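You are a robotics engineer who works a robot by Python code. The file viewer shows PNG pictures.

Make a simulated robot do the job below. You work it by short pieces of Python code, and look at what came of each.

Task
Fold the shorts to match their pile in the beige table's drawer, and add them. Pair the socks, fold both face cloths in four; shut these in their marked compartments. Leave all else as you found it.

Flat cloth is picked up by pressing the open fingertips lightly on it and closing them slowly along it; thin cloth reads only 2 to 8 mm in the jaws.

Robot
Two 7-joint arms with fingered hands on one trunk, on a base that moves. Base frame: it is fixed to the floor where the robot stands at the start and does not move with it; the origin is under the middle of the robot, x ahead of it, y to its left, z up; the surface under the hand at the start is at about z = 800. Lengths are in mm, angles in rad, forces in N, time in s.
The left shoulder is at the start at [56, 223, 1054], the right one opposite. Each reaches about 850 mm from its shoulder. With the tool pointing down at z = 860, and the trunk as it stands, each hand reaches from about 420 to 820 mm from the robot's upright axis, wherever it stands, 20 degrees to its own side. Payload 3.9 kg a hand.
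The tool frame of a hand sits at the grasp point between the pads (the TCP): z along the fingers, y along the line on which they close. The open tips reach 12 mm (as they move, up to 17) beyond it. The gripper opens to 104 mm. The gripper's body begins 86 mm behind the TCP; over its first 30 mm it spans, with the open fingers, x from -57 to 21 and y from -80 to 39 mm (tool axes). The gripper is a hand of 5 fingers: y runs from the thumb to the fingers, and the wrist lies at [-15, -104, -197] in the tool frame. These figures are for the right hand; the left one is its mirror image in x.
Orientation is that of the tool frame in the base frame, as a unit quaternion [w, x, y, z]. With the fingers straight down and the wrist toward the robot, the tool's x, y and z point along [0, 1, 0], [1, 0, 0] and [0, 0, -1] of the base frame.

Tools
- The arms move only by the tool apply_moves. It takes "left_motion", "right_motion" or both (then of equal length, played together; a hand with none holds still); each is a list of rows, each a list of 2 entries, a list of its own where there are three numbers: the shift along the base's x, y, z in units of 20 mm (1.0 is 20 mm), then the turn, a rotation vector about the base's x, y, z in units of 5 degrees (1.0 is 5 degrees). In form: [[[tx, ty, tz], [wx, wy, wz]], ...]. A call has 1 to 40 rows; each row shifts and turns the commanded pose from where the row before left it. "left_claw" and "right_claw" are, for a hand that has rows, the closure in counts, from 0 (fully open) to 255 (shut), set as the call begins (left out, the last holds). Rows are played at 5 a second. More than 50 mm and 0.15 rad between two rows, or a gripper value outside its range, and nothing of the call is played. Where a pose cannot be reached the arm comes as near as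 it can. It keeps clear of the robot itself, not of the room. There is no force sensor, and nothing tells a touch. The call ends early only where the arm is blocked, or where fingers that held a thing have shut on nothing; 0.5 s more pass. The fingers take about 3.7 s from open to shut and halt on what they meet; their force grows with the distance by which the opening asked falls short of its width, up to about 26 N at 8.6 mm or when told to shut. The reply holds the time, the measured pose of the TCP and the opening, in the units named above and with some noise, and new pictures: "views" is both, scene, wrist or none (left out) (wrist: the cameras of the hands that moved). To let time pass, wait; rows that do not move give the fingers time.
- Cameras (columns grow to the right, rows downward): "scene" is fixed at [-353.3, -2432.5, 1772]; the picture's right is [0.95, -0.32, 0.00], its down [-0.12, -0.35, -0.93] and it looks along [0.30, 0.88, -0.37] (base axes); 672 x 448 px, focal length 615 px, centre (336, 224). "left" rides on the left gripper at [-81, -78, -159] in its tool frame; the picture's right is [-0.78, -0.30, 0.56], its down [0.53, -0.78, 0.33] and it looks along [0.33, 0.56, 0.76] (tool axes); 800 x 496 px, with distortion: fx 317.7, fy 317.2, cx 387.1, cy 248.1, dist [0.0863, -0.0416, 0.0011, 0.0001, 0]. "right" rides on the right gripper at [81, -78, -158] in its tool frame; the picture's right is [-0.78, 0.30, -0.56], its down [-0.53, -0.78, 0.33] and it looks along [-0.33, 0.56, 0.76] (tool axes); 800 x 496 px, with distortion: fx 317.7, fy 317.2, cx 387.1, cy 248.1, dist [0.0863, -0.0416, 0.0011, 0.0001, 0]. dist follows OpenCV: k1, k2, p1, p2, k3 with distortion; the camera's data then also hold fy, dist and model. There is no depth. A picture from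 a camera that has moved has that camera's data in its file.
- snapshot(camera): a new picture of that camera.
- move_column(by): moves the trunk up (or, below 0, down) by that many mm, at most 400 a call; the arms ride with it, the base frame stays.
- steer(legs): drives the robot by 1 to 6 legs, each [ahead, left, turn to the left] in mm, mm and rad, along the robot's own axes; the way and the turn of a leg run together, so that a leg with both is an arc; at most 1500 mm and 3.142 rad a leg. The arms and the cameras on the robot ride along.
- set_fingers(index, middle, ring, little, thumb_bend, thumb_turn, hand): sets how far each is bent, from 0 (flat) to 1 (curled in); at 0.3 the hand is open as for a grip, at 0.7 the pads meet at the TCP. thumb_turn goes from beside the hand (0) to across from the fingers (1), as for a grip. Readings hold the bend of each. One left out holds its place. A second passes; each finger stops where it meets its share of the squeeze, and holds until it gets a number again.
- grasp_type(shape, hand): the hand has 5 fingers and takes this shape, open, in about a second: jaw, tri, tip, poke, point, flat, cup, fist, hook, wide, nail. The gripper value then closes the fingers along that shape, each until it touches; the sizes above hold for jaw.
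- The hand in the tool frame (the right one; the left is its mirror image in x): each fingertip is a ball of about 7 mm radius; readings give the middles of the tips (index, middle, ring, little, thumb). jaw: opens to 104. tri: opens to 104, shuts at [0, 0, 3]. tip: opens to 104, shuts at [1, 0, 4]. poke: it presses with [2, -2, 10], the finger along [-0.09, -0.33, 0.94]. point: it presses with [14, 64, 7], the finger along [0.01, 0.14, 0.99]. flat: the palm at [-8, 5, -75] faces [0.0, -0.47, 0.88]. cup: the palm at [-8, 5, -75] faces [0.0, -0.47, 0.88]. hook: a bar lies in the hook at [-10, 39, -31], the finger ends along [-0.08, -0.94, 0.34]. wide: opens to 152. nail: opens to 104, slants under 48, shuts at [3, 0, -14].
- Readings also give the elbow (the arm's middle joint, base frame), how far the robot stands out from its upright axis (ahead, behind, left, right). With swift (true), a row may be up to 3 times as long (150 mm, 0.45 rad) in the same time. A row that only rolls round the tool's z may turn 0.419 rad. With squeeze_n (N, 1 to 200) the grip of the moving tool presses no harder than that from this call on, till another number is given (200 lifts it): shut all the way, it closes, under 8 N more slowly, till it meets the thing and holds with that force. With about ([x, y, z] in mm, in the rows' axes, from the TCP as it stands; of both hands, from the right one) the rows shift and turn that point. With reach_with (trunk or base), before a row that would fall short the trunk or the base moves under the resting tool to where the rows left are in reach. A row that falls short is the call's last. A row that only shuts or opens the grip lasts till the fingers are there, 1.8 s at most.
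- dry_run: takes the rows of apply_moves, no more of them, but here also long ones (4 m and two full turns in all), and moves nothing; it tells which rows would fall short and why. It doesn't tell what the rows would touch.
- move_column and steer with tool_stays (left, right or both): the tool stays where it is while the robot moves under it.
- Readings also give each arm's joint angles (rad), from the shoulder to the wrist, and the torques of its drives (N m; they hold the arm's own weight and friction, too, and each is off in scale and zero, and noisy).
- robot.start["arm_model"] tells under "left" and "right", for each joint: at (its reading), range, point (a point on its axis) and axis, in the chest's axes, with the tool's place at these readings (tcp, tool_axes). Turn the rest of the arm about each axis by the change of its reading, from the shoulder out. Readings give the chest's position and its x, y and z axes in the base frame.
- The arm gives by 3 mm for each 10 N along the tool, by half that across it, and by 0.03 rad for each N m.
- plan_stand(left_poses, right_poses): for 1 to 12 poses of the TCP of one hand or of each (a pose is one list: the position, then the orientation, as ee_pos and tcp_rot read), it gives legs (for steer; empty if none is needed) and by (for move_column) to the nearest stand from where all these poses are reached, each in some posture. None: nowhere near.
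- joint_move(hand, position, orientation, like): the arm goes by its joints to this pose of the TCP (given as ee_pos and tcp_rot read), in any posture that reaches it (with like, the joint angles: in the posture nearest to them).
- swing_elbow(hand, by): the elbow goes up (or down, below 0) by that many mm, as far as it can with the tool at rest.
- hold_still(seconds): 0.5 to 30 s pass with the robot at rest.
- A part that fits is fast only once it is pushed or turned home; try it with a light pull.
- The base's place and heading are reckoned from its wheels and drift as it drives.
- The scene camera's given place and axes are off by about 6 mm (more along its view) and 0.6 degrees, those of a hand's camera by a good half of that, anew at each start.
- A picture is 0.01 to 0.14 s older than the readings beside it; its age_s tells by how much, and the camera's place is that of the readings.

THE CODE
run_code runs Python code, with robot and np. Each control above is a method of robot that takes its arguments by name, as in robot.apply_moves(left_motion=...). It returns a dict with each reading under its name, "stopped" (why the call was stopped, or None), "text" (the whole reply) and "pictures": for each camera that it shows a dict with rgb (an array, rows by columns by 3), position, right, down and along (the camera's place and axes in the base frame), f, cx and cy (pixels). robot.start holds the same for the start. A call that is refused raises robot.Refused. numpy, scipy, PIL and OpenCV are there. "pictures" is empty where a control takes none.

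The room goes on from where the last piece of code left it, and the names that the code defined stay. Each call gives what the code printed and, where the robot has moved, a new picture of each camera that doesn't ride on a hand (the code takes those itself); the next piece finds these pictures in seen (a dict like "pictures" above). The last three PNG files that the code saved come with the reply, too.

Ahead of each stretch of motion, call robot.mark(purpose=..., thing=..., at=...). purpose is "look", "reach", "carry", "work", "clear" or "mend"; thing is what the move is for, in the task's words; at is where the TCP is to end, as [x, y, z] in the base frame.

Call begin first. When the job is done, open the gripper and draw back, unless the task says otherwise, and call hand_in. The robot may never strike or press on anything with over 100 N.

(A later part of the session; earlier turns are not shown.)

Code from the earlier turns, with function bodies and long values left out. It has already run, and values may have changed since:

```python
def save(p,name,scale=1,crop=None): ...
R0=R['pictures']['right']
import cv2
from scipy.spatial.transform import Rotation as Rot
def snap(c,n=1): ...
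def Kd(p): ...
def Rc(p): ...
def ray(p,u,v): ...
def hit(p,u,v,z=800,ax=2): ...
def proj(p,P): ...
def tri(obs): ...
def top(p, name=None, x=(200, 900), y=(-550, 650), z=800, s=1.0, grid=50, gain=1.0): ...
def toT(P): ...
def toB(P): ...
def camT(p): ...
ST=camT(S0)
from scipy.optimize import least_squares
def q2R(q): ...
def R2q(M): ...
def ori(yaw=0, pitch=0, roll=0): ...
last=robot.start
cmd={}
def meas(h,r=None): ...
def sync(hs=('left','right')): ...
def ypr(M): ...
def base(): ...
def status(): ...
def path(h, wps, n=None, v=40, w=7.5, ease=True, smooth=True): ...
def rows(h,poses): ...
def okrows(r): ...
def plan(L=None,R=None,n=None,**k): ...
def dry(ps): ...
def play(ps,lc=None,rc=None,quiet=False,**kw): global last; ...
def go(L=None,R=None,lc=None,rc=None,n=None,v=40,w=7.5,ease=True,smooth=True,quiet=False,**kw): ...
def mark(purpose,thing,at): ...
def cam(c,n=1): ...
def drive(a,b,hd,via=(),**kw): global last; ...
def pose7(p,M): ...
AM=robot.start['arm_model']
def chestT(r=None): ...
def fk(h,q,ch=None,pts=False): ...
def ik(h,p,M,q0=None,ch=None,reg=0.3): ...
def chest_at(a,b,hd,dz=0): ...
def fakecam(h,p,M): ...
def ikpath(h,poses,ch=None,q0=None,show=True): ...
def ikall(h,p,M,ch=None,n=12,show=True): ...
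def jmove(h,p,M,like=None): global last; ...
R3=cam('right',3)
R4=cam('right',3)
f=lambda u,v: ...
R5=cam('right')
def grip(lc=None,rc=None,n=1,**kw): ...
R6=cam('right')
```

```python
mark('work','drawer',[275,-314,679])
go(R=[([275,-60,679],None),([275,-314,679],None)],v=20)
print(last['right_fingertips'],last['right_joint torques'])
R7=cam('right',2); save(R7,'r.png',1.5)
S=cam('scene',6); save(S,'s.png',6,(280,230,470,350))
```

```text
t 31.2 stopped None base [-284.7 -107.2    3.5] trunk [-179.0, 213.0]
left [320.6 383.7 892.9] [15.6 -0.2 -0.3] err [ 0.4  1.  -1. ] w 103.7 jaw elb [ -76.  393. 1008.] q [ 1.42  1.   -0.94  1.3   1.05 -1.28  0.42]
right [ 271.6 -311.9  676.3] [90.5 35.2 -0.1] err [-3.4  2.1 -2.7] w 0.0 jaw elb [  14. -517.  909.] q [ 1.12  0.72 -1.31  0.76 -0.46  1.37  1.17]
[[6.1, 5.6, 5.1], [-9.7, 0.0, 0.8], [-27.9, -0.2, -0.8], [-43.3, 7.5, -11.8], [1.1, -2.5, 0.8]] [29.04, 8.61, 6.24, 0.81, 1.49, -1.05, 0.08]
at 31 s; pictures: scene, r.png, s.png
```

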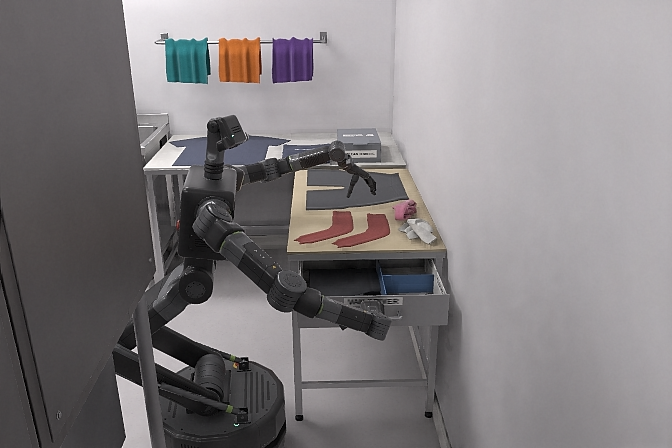

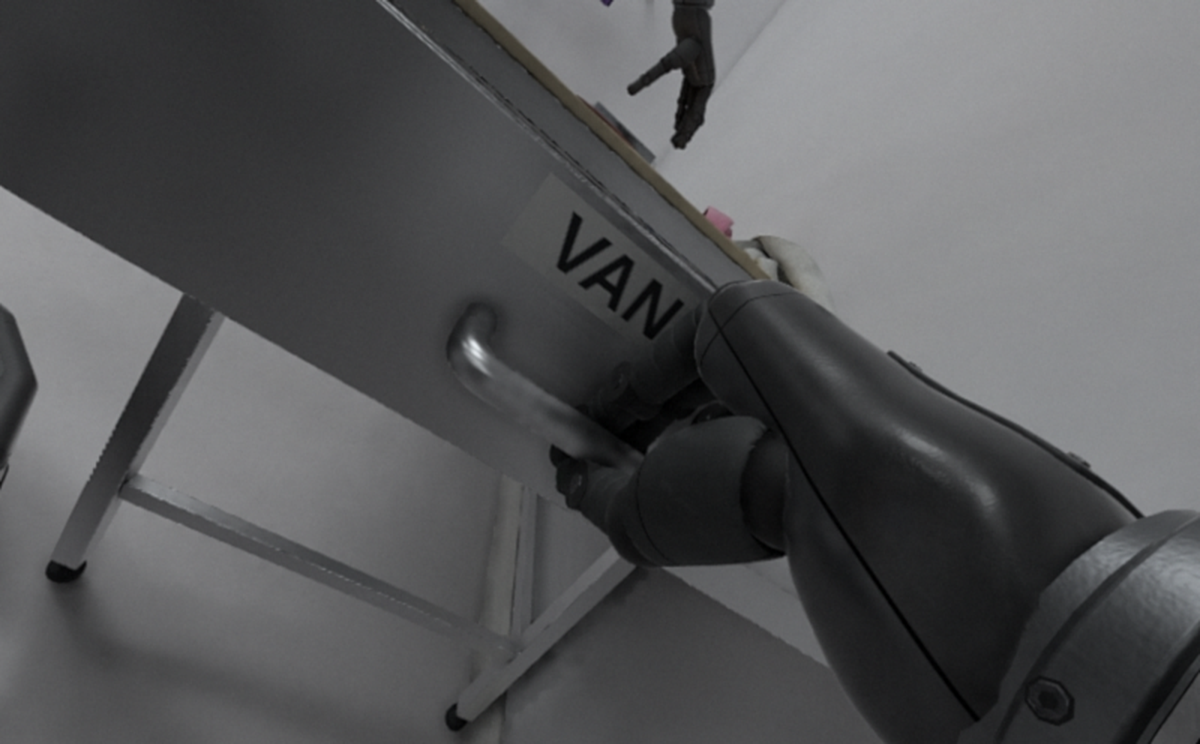

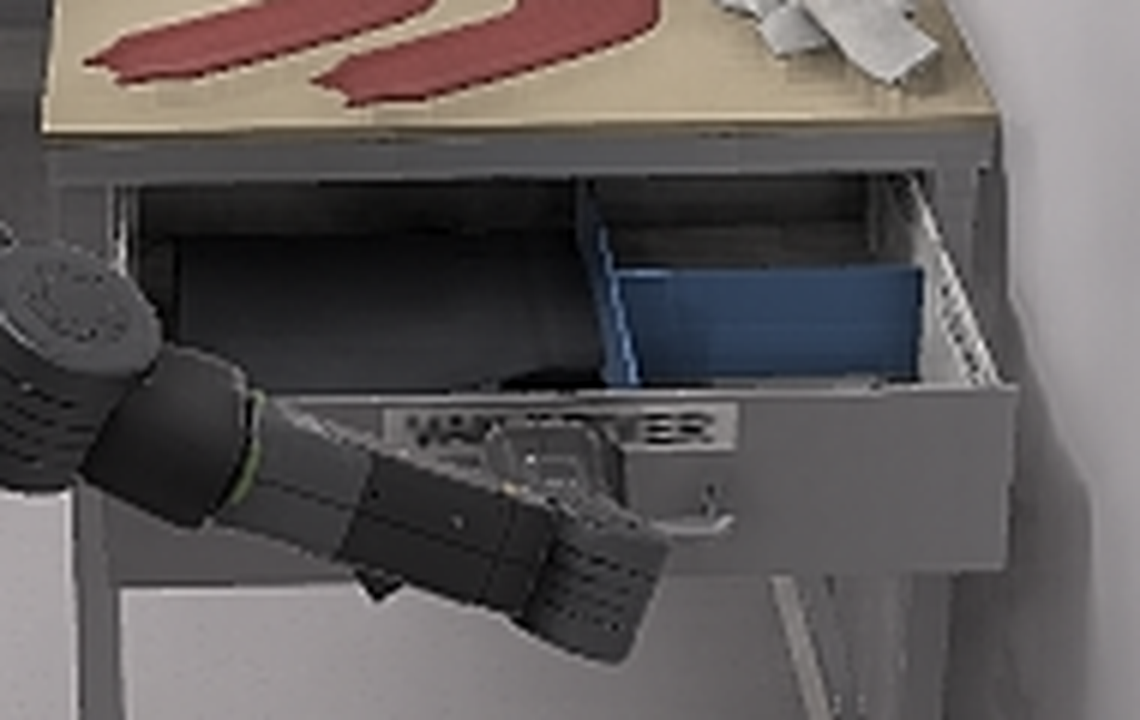

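```python
f=lambda u,v:(280+u/6,230+v/6)
print('back floor edge',hit(S,*f(740,225),640).round(),'divider top',hit(S,*f(770,268),720).round(),hit(S,*f(922,268),720).round(),hit(S,*f(615,270),720).round(),'front top',hit(S,*f(1015,386),752).round())
print('pile',hit(S,*f(178,236),670).round(),hit(S,*f(575,232),670).round())
dry(plan(R=[([267,-440,677],ori(90,32))],v=12))
```

```text
back floor edge [475. 167. 640.] divider top [459. -58. 720.] [555. -62. 720.] [360. -57. 720.] front top [ 566. -277.  752.]
pile [ 84. 105. 670.] [352. 100. 670.]
right hand would fall short: row 12 (row 12: joint 4 at its end (1 is at the shoulder); short by 9.0 mm and 0.0 rad; the last pose is in reach with the trunk moved by -100.0 mm; with reach_with the robot looks for a place from which the rows are in reach)
right fingertips at the last pose, as now bent (base frame): [[280.0, -841.0, 675.0], [294.0, -851.0, 676.0], [311.0, -858.0, 676.0], [325.0, -861.0, 691.0], [283.0, -851.0, 674.0]]
at 31 s; pictures: scene
```

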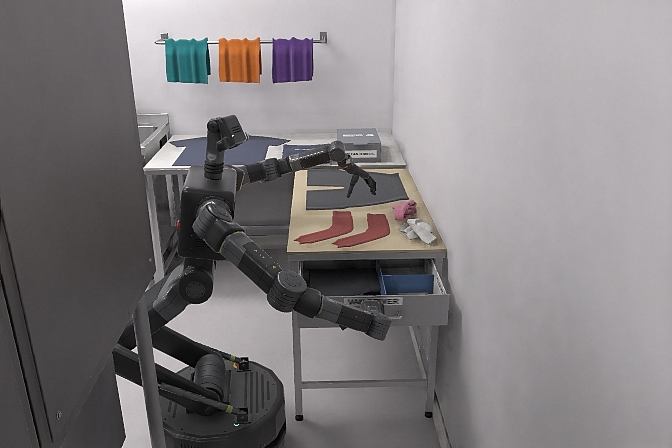

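```python
mark('work','drawer',[268,-435,677])
for b,pt in [(-360,33),(-388,31),(-412,29),(-432,28)]:
    ok=go(R=[([269,b,677],ori(90,pt))],v=10,ease=False,quiet=True)
    e=meas('right')[0]-cmd['right'][0]; print(b,e.round(1),last['right_fingertips'][0],last['right_joint torques'])
    if not ok or e[1]>4.5: break
status()
S=cam('scene',6); save(S,'s.png',6,(280,230,470,360))
```

```text
-360 [ 0.8  1.4 -0.9] [6.6, 4.8, 3.9] [23.59, 7.4, 3.86, 1.08, 0.8, 0.22, 0.23]
-388 [ 0.   1.1 -1.1] [6.6, 4.8, 3.9] [23.75, 8.04, 3.0, 0.69, 0.7, 0.22, 0.21]
-412 [-0.2  1.1 -1.4] [6.6, 4.8, 3.9] [25.63, 7.3, 3.55, 0.7, 1.01, -0.43, 0.1]
-432 [-0.5  0.6 -1.8] [6.6, 4.8, 3.9] [26.0, 6.69, 2.69, 0.64, 1.12, -0.6, 0.13]
t 35.6 stopped None base [-284.7 -107.2    3.5] trunk [-179.0, 213.0]
left [320.7 383.2 893.2] [15.6 -0.2 -0.3] err [ 0.6  0.5 -0.7] w 103.7 jaw elb [ -76.  393. 1008.] q [ 1.42  1.   -0.94  1.3   1.05 -1.28  0.42]
right [ 268.5 -431.4  675.2] [90.3 28.2 -0.5] err [-0.5  0.6 -1.8] w 0.0 jaw elb [  25. -513.  925.] q [ 1.19  0.71 -1.34  0.37 -0.55  1.66  1.05]
at 36 s; pictures: scene, s.png
```

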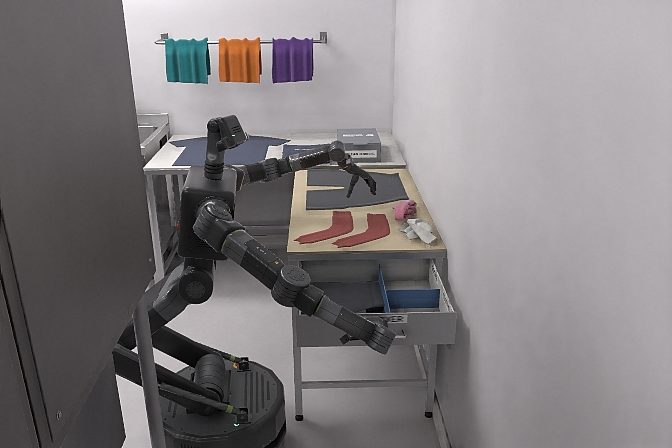

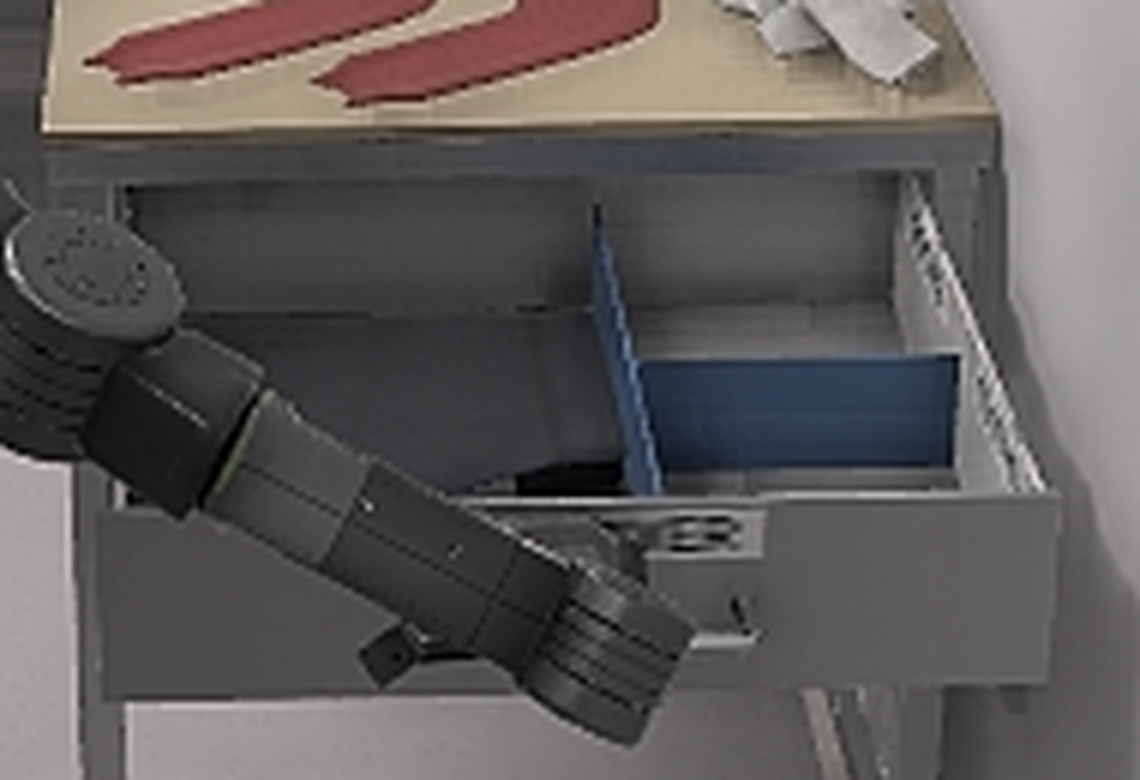

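```python
HANDLE_OPEN=cmd['right']
mark('clear','drawer handle',[250,-350,880])
grip(rc=175,quiet=True)
ps=plan(R=[([265,-452,715],ori(90,28)),([250,-440,800],ori(88,20)),([240,-350,880],ori(80,5))])
dry(ps); play(ps)
R8=cam('right',3); save(R8,'r.png',1.8)
```

```text
every row is in reach
right fingertips at the last pose, as now bent (base frame): [[289.0, -732.0, 878.0], [304.0, -738.0, 878.0], [319.0, -746.0, 882.0], [332.0, -752.0, 894.0], [273.0, -776.0, 874.0]]
t 39.5 stopped None base [-284.7 -107.2    3.5] trunk [-179.0, 213.0]
left [320.9 383.3 892.9] [15.6 -0.2 -0.2] err [ 0.8  0.6 -1. ] w 103.7 jaw elb [ -76.  393. 1008.] q [ 1.42  1.   -0.94  1.3   1.05 -1.28  0.42]
right [ 241.4 -349.9  879.7] [80.   5.1 -0.1] err [ 1.4  0.1 -0.3] w 33.0 jaw elb [ -38. -608. 1047.] q [ 1.66  1.13 -1.44  1.6  -1.01  1.18  2.17]
at 39 s; pictures: scene, r.png
```

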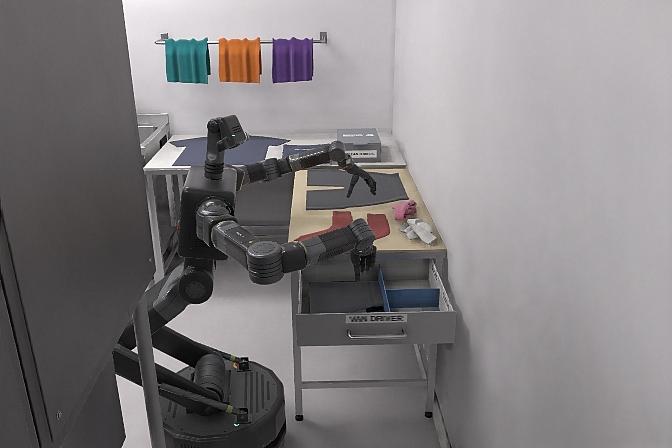

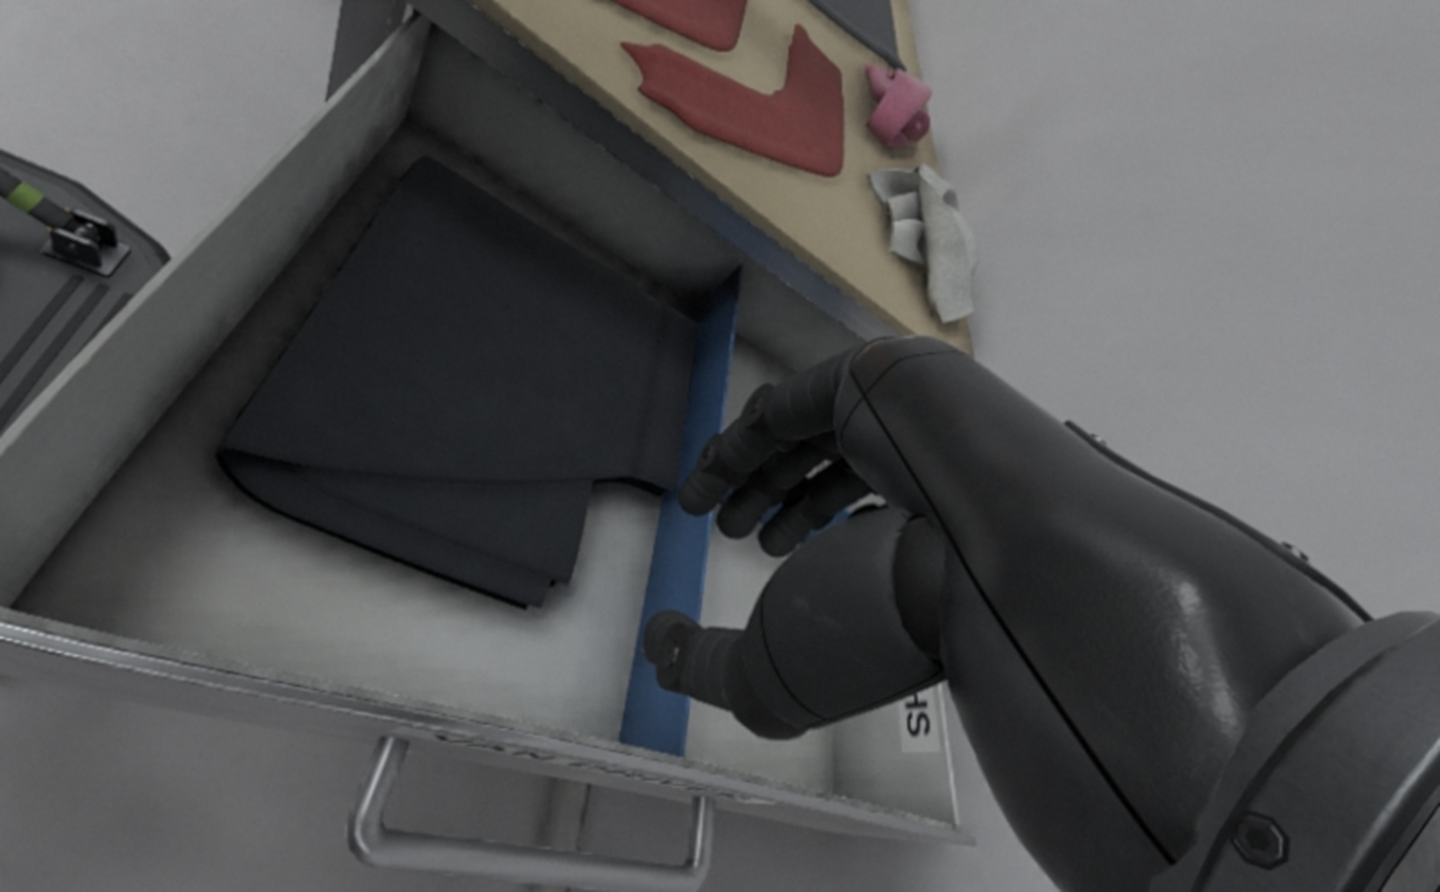

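```python
def enh(p,gam=0.6,gain=1.0):
    g=dict(p); g['rgb']=np.clip(255*gain*(p['rgb']/255.)**gam,0,255).astype(np.uint8); return g
R8=cam('right',10)
save(enh(R8,0.7,2.0),'a.png',4,(100,70,420,360))
top(enh(R8,0.7,1.6),'b.png',x=(20,600),y=(-420,80),z=650,s=2)
S=cam('scene',10); save(enh(S,0.7,1.5),'s.png',7,(290,250,460,330))
```

```text
at 39 s; pictures: a.png, b.png, s.png
```

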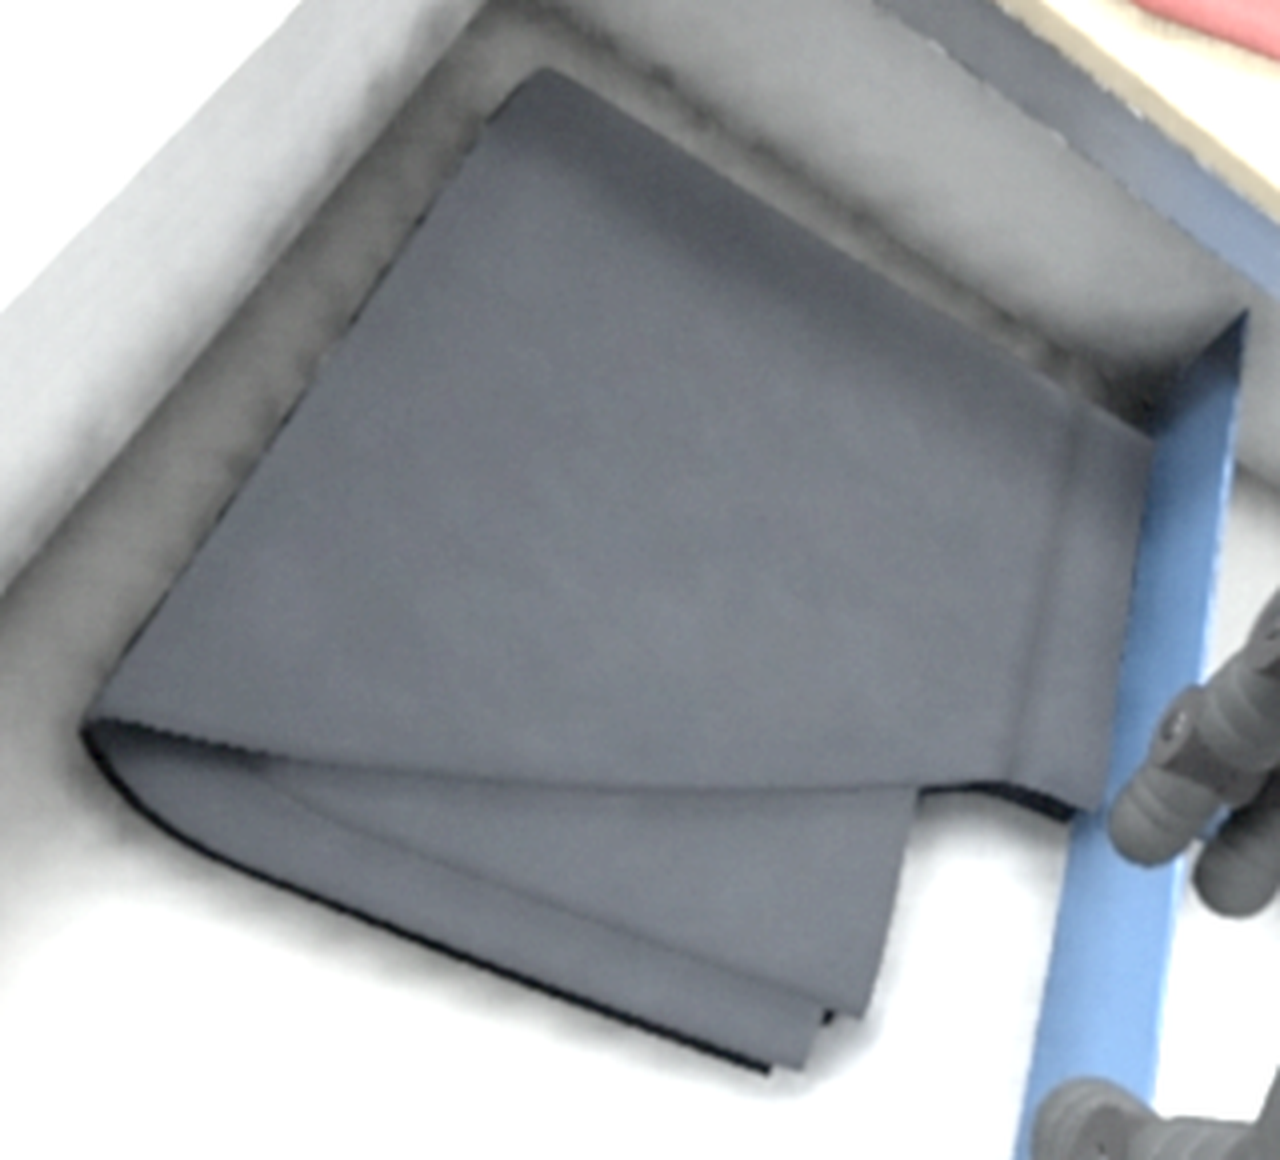

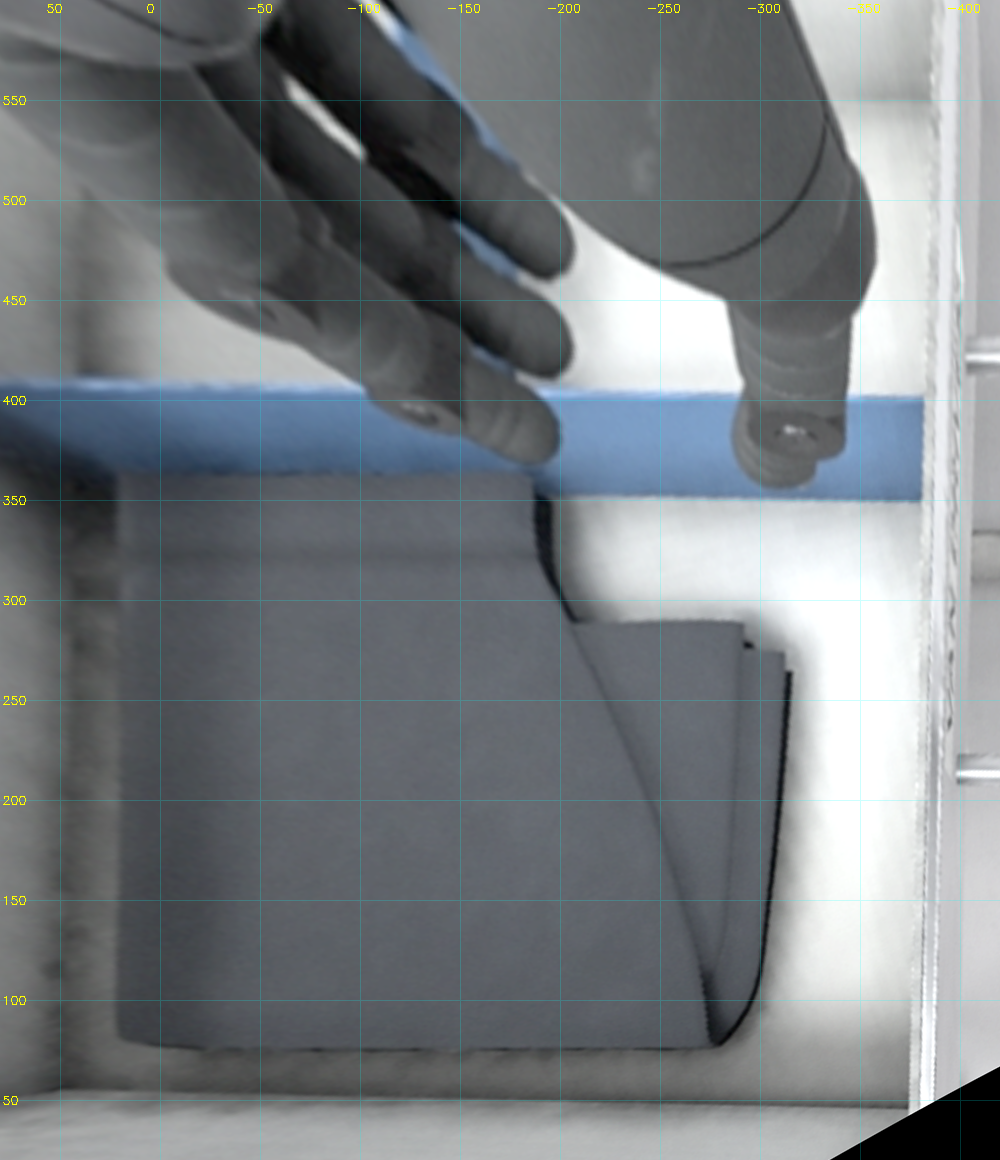

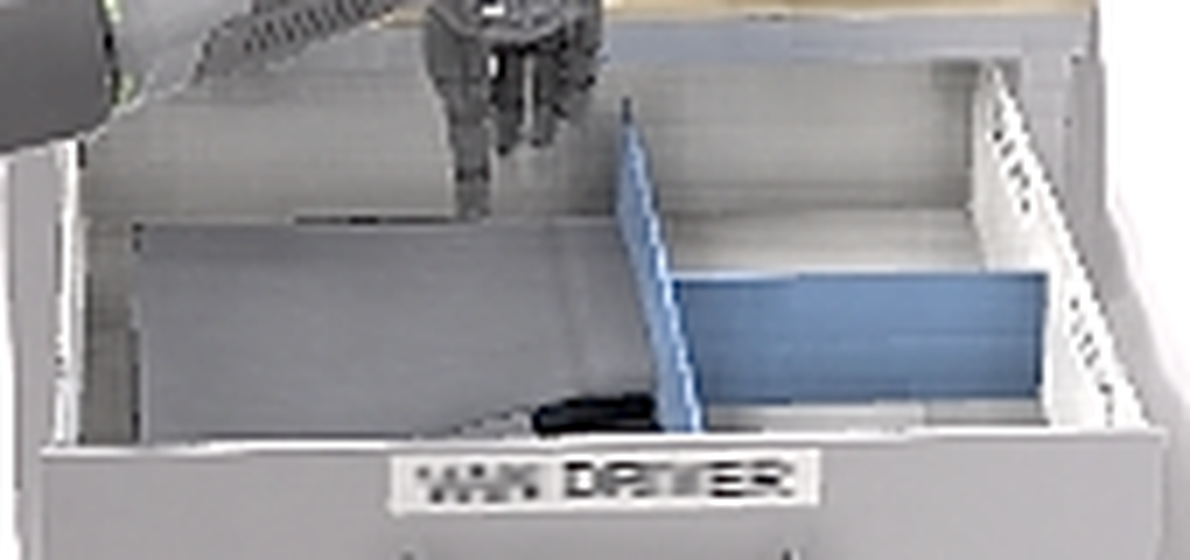

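```python
ps=plan(R=[([290,-130,930],ori(42,5))]); dry(ps)
mark('reach','shorts',[290,-130,930])
play(ps,rc=120)
R9=cam('right',5); save(enh(R9,0.8,1.2),'r.png',1.8)
S=cam('scene',10); top(enh(S,0.8,1.1),'c.png',x=(-20,640),y=(380,1150),s=1.5,z=803)
```

```text
every row is in reach
right fingertips at the last pose, as now bent (base frame): [[412.0, -542.0, 928.0], [420.0, -557.0, 928.0], [427.0, -573.0, 932.0], [434.0, -585.0, 944.0], [372.0, -568.0, 924.0]]
t 43.1 stopped None base [-284.7 -107.2    3.5] trunk [-179.0, 213.0]
left [320.7 383.7 892.9] [15.6 -0.2 -0.3] err [ 0.5  1.  -1. ] w 103.7 jaw elb [ -76.  393. 1008.] q [ 1.42  1.   -0.94  1.31  1.05 -1.28  0.42]
right [ 291.  -129.5  929.3] [41.8  5.4 -0.2] err [ 1.   0.5 -0.7] w 53.3 jaw elb [  54. -300.  867.] q [ 1.06 -0.03 -0.22  1.74 -2.67  1.87  3.01]
at 43 s; pictures: scene, r.png, c.png
```

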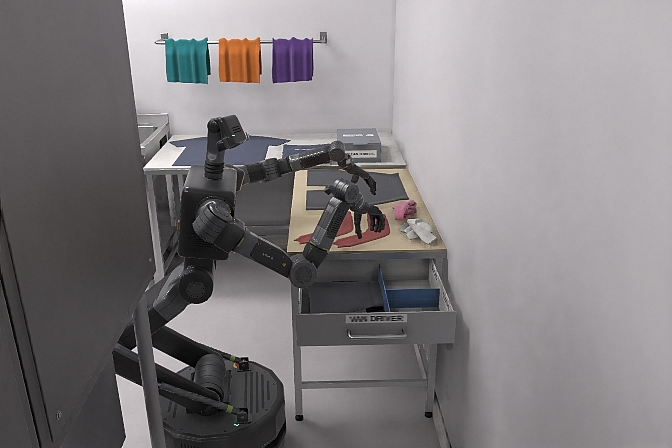

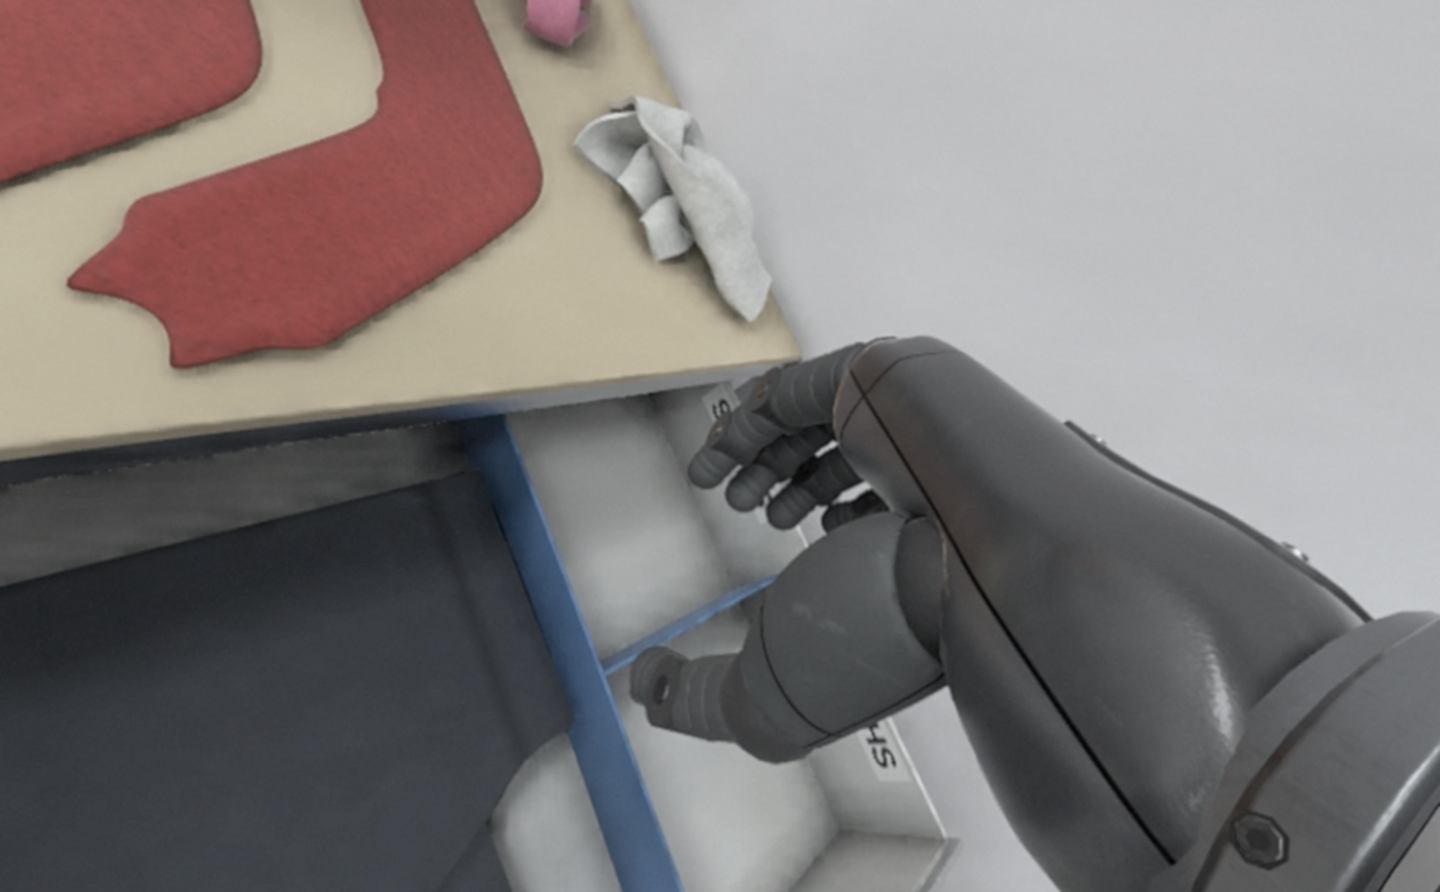

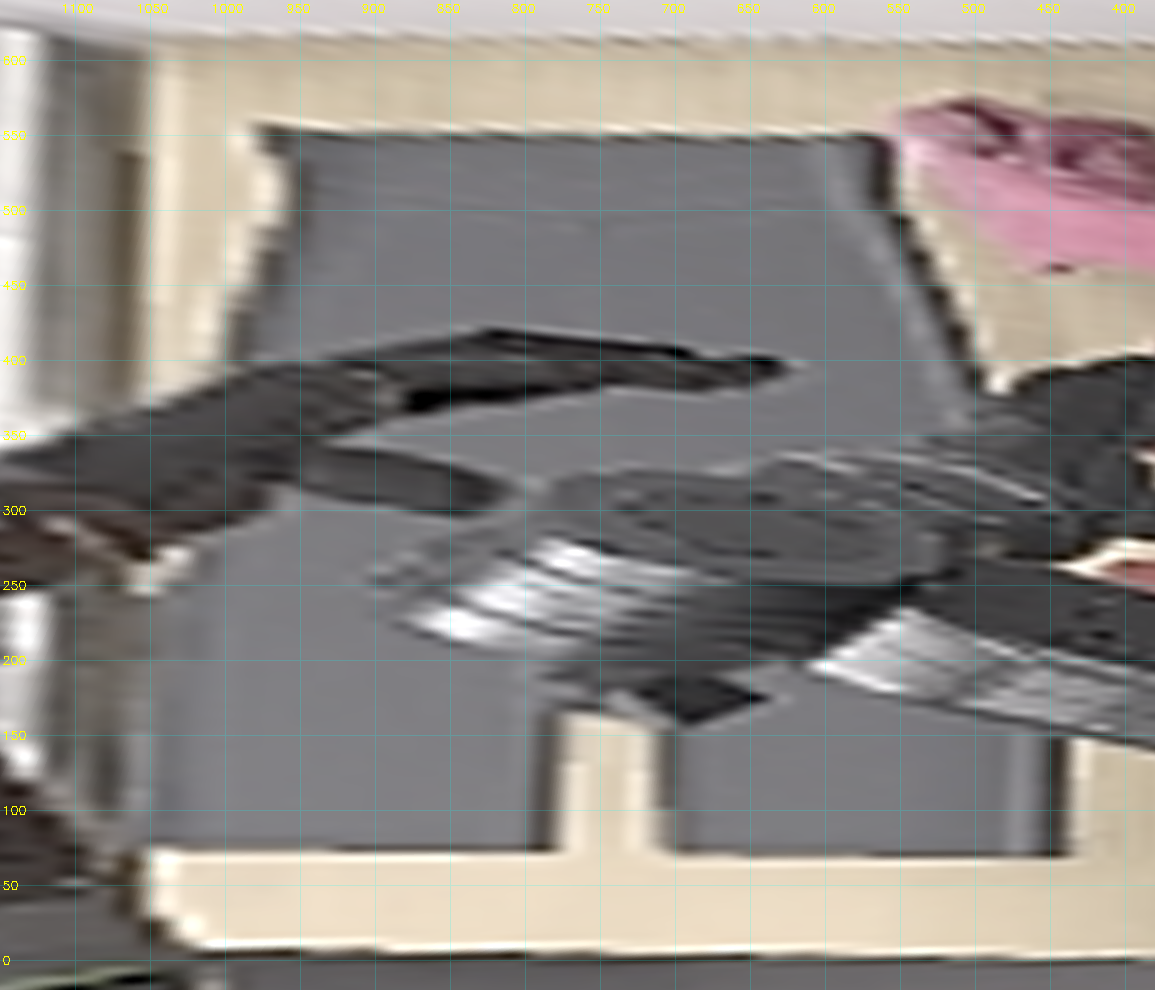

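```python
print(tri([(camT(R0),543/1.5,470/1.5),(R9,172/1.8,366/1.8),(R8,638/1.8,89/1.8)]))
print(tri([(camT(R0),435/1.5,445/1.5),(R9,68/1.8,285/1.8),(R8,621/1.8,43/1.8)]))
def segd(a,b,c,d):
    t=np.linspace(0,1,9)[:,None]; P=a+(b-a)*t; u=d-c
    s=np.clip((P-c)@u/max(u@u,1e-6),0,1)[:,None]; return np.linalg.norm(P-(c+s*u),axis=1).min()
def caps(h,q,ch):
    p,M,J=fk(h,q,ch,True); s=1 if h=='right' else -1
    return dict(up=(J[1],J[3],58),fore=(J[3],J[5],45),hand=(J[5],p+M@[-15*s,0,-70],42),fing=(p+M@[-15*s,0,-70],p+M@[-15*s,0,-20],40),cam=(p+M@[81*s,-78,-158],p+M@[40*s,-78,-170],25))
def clear(qL,qR,ch):
    A=caps('left',qL,ch);B=caps('right',qR,ch)
    d=min((segd(a[0],a[1],b[0],b[1])-a[2]-b[2],ka,kb) for ka,a in A.items() for kb,b in B.items())
    cp,cR=ch; T=[(cp+cR@[10,y,-230],cp+cR@[10,y,60],105) for y in (-50,50)]+[(cp+cR@[20,0,150],cp+cR@[60,0,330],70)]
    d2=min((segd(a[0],a[1],t[0],t[1])-a[2]-t[2],n+ka) for n,X in (('L',A),('R',B)) for ka,a in X.items() if ka!='up' for t in T)
    return (round(d[0]),d[1],d[2]),(round(d2[0]),d2[1])
def ikp(h,p,M,q0,ch=None,elz=None):
    # IK that prefers mid-range joints
    rg=np.array(AM[h]['range']); q0=np.clip(np.array(q0,float),rg[:,0]+.031,rg[:,1]-.031); mid=rg.mean(1); hw=(rg[:,1]-rg[:,0])/2
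    def f(q):
        a,b,J=fk(h,q,ch,True); r=np.r_[a-p,200*cv2.Rodrigues(b@M.T)[0].ravel(),0.3*(q-q0),1.5*((q-mid)/hw)**3]
        return np.r_[r,0.02*max(0,(elz or 1000)-J[3][2])]
    s=least_squares(f,q0,bounds=(rg[:,0]+.03,rg[:,1]-.03),max_nfev=80); return s.x,np.linalg.norm(s.fun[:6])
def flip(deg,M): return Rot.from_euler('x',deg,degrees=True).as_matrix()@M   # +b turns up
QS=[1.55,0.86,-1.4,1.6,0.9,-1.6,1.4]
def evalseq(seq,qL=QS,qR=QS):
    for st,(pl,Ml),(pr,Mr) in seq:
        ch=chest_at(*st); qL,eL=ikp('left',np.array(pl,float),Ml,qL,ch); qR,eR=ikp('right',np.array(pr,float),Mr,qR,ch)
        print(st,'L %.0f'%eL,qL.round(1),fk('left',qL,ch,True)[2][3].round(),'R %.0f'%eR,qR.round(1),fk('right',qR,ch,True)[2][3].round(),clear(qL,qR,ch))
    return qL,qR
for s1,s2 in [((-235,620,50),(-235,340,50)),((-240,650,40),(-240,370,40))]:
    ML=ori(-45);MR=ori(45)
    evalseq([(s1,([100,1025,815],ML),([525,940,815],MR)),(s1,([100,890,1040],flip(15,ML)),([525,900,920],flip(10,MR))),(s2,([100,610,1040],flip(15,ML)),([525,620,920],flip(10,MR))),(s2,([100,470,835],flip(45,ML)),([525,585,835],flip(45,MR)))])
```

```text
(array([194.33145762,  26.56345805, 803.90206165]), [array([-0.1,  3.4]), array([ 3.6, -3.1]), array([-0.9,  0.2])])
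(array([171.47216459,  66.08158278, 802.7460785 ]), [array([1.4, 1.9]), array([ 2.9, -3.4]), array([-1.6,  0.2])])
(-235, 620, 50) L 0 [ 1.5  0.4 -1.4  1.4  1.8 -1.2 -0.8] [-266. 1112.  996.] R 0 [ 1.5  0.6 -1.2  0.8  1.1 -1.   0.3] [ 284.  610. 1000.] ((261, 'hand', 'cam'), (294, 'Lfore'))
(-235, 620, 50) L 0 [ 2.1  0.2 -1.3  1.6  1.8 -1.4 -0.2] [-211. 1072. 1164.] R 0 [ 1.5  0.9 -1.   1.1  1.2 -1.1  0.3] [ 299.  539. 1022.] ((237, 'hand', 'cam'), (147, 'Lcam'))
(-235, 340, 50) L 0 [ 2.1  0.2 -1.3  1.6  1.8 -1.4 -0.2] [-211.  791. 1164.] R 0 [ 1.5  0.9 -1.   1.1  1.2 -1.1  0.3] [ 299.  259. 1022.] ((237, 'hand', 'cam'), (147, 'Lcam'))
(-235, 340, 50) L 0 [ 1.9 -0.4 -1.7  1.8  1.1 -1.5  0.4] [ -75.  666. 1091.] R 0 [ 1.   1.1 -1.   1.3  2.2 -0.2 -0.4] [276. 152. 966.] ((59, 'fore', 'up'), (49, 'Lcam'))
(-240, 650, 40) L 0 [ 1.5  0.7 -1.4  1.7  1.7 -1.1 -0.6] [-260. 1170.  997.] R 0 [ 1.5  0.4 -1.1  0.6  1.1 -1.   0.1] [ 248.  641. 1006.] ((261, 'hand', 'cam'), (275, 'Lcam'))
(-240, 650, 40) L 0 [ 2.1  0.3 -1.3  1.8  1.8 -1.4 -0. ] [-177. 1118. 1167.] R 0 [ 1.6  0.6 -1.   0.9  1.1 -1.1  0.2] [ 271.  561. 1019.] ((237, 'hand', 'cam'), (131, 'Lcam'))
(-240, 370, 40) L 0 [ 2.1  0.3 -1.3  1.8  1.8 -1.4 -0. ] [-177.  838. 1168.] R 0 [ 1.6  0.6 -1.   0.9  1.1 -1.1  0.2] [ 271.  281. 1019.] ((237, 'hand', 'cam'), (131, 'Lcam'))
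(-240, 370, 40) L 0 [ 1.9 -0.3 -1.7  1.8  1.2 -1.5  0.5] [ -32.  676. 1109.] R 0 [ 1.2  0.9 -1.2  1.1  2.3 -0.3 -0.5] [255. 169. 960.] ((66, 'fore', 'up'), (55, 'Lcam'))
at 43 s; pictures: none, as the robot has not moved
```

```python
def rel(pose,frm,to):
    Z=Rot.from_euler('z',to[2]-frm[2],degrees=True).as_matrix()
    return Z@(np.array(pose[0],float)-[frm[0],frm[1],0])+[to[0],to[1],0], Z@pose[1]
s1=(-240,640,42)
tR=rel(([430,870,950],ori(45)),s1,base()); tL=rel(([100,1010,940],ori(-45)),s1,base())
qR,e=ikp('right',*tR,QS,elz=1030); qL,e2=ikp('left',*tL,last['left_joint angles'],elz=1030); print(tR[0],qR.round(2),e,tL[0],qL.round(2),e2)
def jsim(h,q1,n=9):
    q0=np.array(last[h+'_joint angles'])
    for t in np.linspace(0,1,n):
        p,M,J=fk(h,q0+(q1-q0)*t,pts=True); s=1 if h=='right' else -1; print(round(t,2),p.round(),ypr(M),'elb',J[3].round(),'wr',J[5].round(),'cam',(p+M@[81*s,-78,-158]).round())
jsim('right',qR); dry(plan(L=[tL]))
```

```text
[ 382.82583152 -344.28493047  950.        ] [ 1.76  0.82 -1.33  1.42  1.22 -1.28  0.56] 0.002269498429305358 [211.71718889 -29.28995842 940.        ] [ 1.65  0.56 -1.19  1.61  1.81 -1.34 -0.49] 0.0036662871696290637
0.0 [ 290. -128.  931.] [41.8  5.3 -0.4] elb [  54. -296.  868.] wr [ 208. -219. 1118.] cam [ 166. -128. 1080.]
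0.12 [285. -46. 999.] [ 70.3  25.1 -12.2] elb [  71. -327.  892.] wr [ 212. -209. 1133.] cam [ 142. -141. 1089.]
0.25 [ 252.    6. 1076.] [ 83.9  45.1 -22.5] elb [  83. -358.  918.] wr [ 218. -205. 1142.] cam [ 138. -149. 1097.]
0.38 [ 241.   15. 1158.] [ 80.7  67.3 -25. ] elb [  90. -390.  945.] wr [ 227. -208. 1146.] cam [ 145. -148. 1114.]
0.5 [ 288.  -15. 1220.] [ 66.7  83.2 -16. ] elb [  91. -421.  973.] wr [ 239. -221. 1147.] cam [ 165. -144. 1141.]
0.62 [ 379.  -77. 1225.] [48.3 82.6 -1.2] elb [  86. -451. 1001.] wr [ 252. -244. 1147.] cam [ 208. -148. 1166.]
0.75 [ 458. -165. 1156.] [26.5 64.   8.4] elb [  75. -481. 1026.] wr [ 265. -277. 1147.] cam [ 265. -172. 1167.]
0.88 [ 465. -263. 1044.] [ 9.  33.9  6. ] elb [  60. -509. 1049.] wr [ 275. -320. 1147.] cam [ 303. -217. 1139.]
1.0 [ 383. -344.  950.] [6.5 0.  0. ] elb [  39. -536. 1069.] wr [ 281. -371. 1147.] cam [ 296. -273. 1108.]
every row is in reach
left fingertips at the last pose, as now bent (base frame): [[330.0, -495.0, 938.0], [346.0, -499.0, 937.0], [363.0, -503.0, 941.0], [378.0, -503.0, 960.0], [355.0, -381.0, 939.0]]
at 43 s; pictures: scene
```

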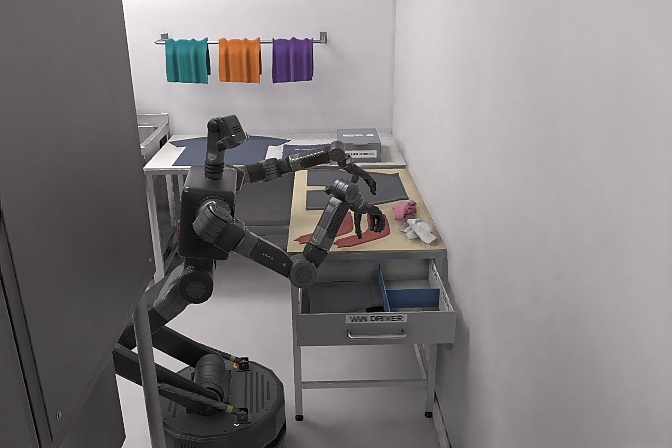

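```python
mark('reach','shorts',tR[0])
try:
    jmove('right',*tR,like=qR)
except robot.Refused as e: print('REF',e)
R10=cam('right',3); save(enh(R10,0.8,1.2),'r.png',1.5)
```

```text
t 48.9 stopped None base [-284.7 -107.2    3.5] trunk [-179.0, 213.0]
left [320.9 383.4 892.8] [15.6 -0.2 -0.3] err [ 0.7  0.7 -1.1] w 103.7 jaw elb [ -77.  393. 1009.] q [ 1.42  1.   -0.95  1.3   1.05 -1.27  0.42]
right [ 383.4 -344.7  950.2] [6.5 0.1 0.1] err [0. 0. 0.] w 53.3 jaw elb [  38. -540. 1070.] q [ 1.77  0.82 -1.33  1.43  1.21 -1.28  0.57]
at 49 s; pictures: scene, r.png
```

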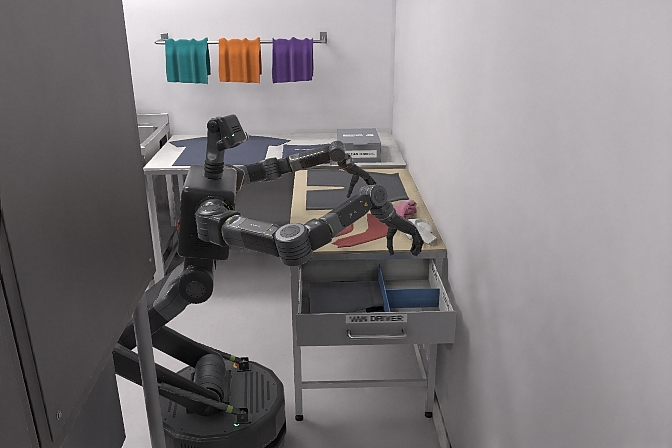

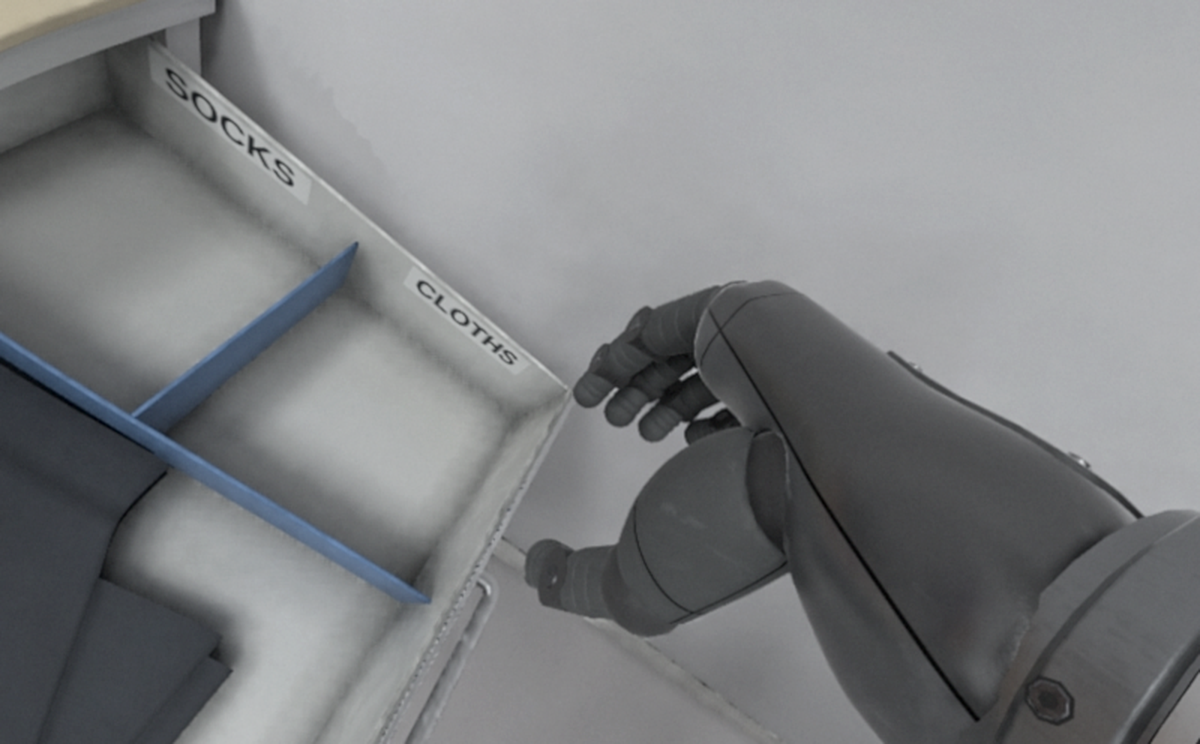

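```python
def T3(*obs):
    X,r=tri([(p,u/s,v/s) for p,s,u,v in obs]); return X.round(1),np.round(r,1).tolist()
print('junction',T3((R10,1.5,132,415),(R9,1.8,605,672)))
print('floor FR',T3((R10,1.5,510,415),(R9,1.8,838,830),(R8,1.8,833,790)))
print('floor RR',T3((R10,1.5,113,108),(R9,1.8,652,397)))
print('front top R',T3((R10,1.5,567,390),(R9,1.8,946,836),(R8,1.8,956,826)))
print('waist',T3((R10,1.5,167,473),(R9,1.8,573,730)))
print('leg',T3((R10,1.5,221,636),(R8,1.8,570,582)),T3((R10,1.5,232,671),(R8,1.8,540,606)))
print('div',hit(R10,430/1.5,602/1.5,715).round(),hit(R10,358/1.5,242/1.5,715).round())
mark('reach','shorts',[430,870,950])
drive(-225,300,12,via=[(-318,50,7)],tool_stays='left')
```

```text
junction (array([ 349.9, -173.3,  734.5]), [[0.0, 0.3], [0.1, -0.3]])
floor FR (array([ 530. , -384.5,  670.2]), [[0.6, 2.3], [-0.5, -2.5], [0.9, -0.1]])
floor RR (array([537.5,  24.5, 674. ]), [[-0.0, -0.2], [-0.1, 0.1]])
front top R (array([ 546.3, -397.5,  756.9]), [[2.5, -0.5], [-1.0, 0.6], [-1.5, -2.6]])
waist (array([ 338.4, -200.7,  687.5]), [[-0.0, -0.3], [-0.1, 0.3]])
leg (array([ 278.3, -296.1,  675.4]), [[4.5, -1.4], [-1.3, -2.7]]) (array([ 264.6, -315.3,  670.9]), [[3.9, -1.3], [-1.2, -2.4]])
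div [ 346. -394.  715.] [ 555. -173.  715.]
t 58.5 stopped None base [-227.9  307.8   12.2] trunk [-179.0, 212.0]
left [315.7 395.9 893.4] [16.2 -0.2  0.1] err [0. 0. 0.] w 103.7 jaw elb [ 83. 639. 992.] q [ 1.51  0.17 -1.19  1.65  0.71 -1.79  1.27]
right [466.  171.5 949.5] [15.1  0.1  0.1] err [0. 0. 0.] w 53.3 jaw elb [ 154.  -71. 1069.] q [ 1.77  0.82 -1.33  1.43  1.21 -1.28  0.57]
at 58 s; pictures: scene
```

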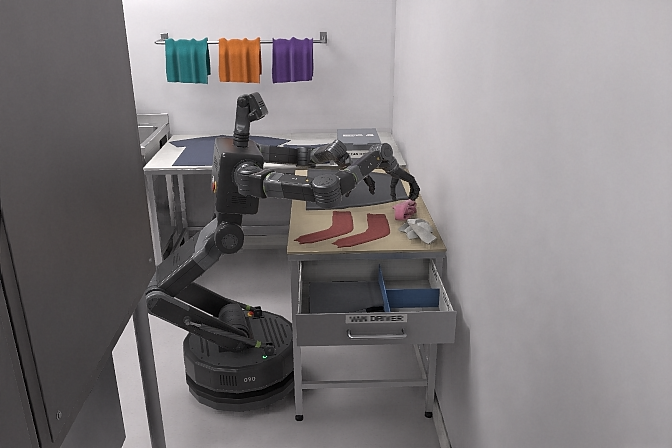

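```python
R11=cam('right',2); L11=cam('left',2)
drive(*s1)
L12=cam('left',3); R12=cam('right',3); save(enh(L12,0.8,1.2),'l.png',1.5); save(enh(R12,0.8,1.2),'r.png',1.5); save(enh(R11,0.8,1.2),'r11.png',1.5)
```

```text
t 61.1 stopped None base [-244.1  636.8   43.4] trunk [-179.0, 212.0]
left [174.  998.9 893.1] [47.5 -0.3 -0. ] err [0. 0. 0.] w 103.7 jaw elb [-151. 1085.  992.] q [ 1.51  0.17 -1.19  1.65  0.71 -1.79  1.27]
right [419.  885.5 949.3] [46.3  0.1  0.1] err [0. 0. 0.] w 53.3 jaw elb [ 278.  515. 1069.] q [ 1.77  0.82 -1.33  1.43  1.21 -1.28  0.57]
at 61 s; pictures: scene, l.png, r.png, r11.png
```

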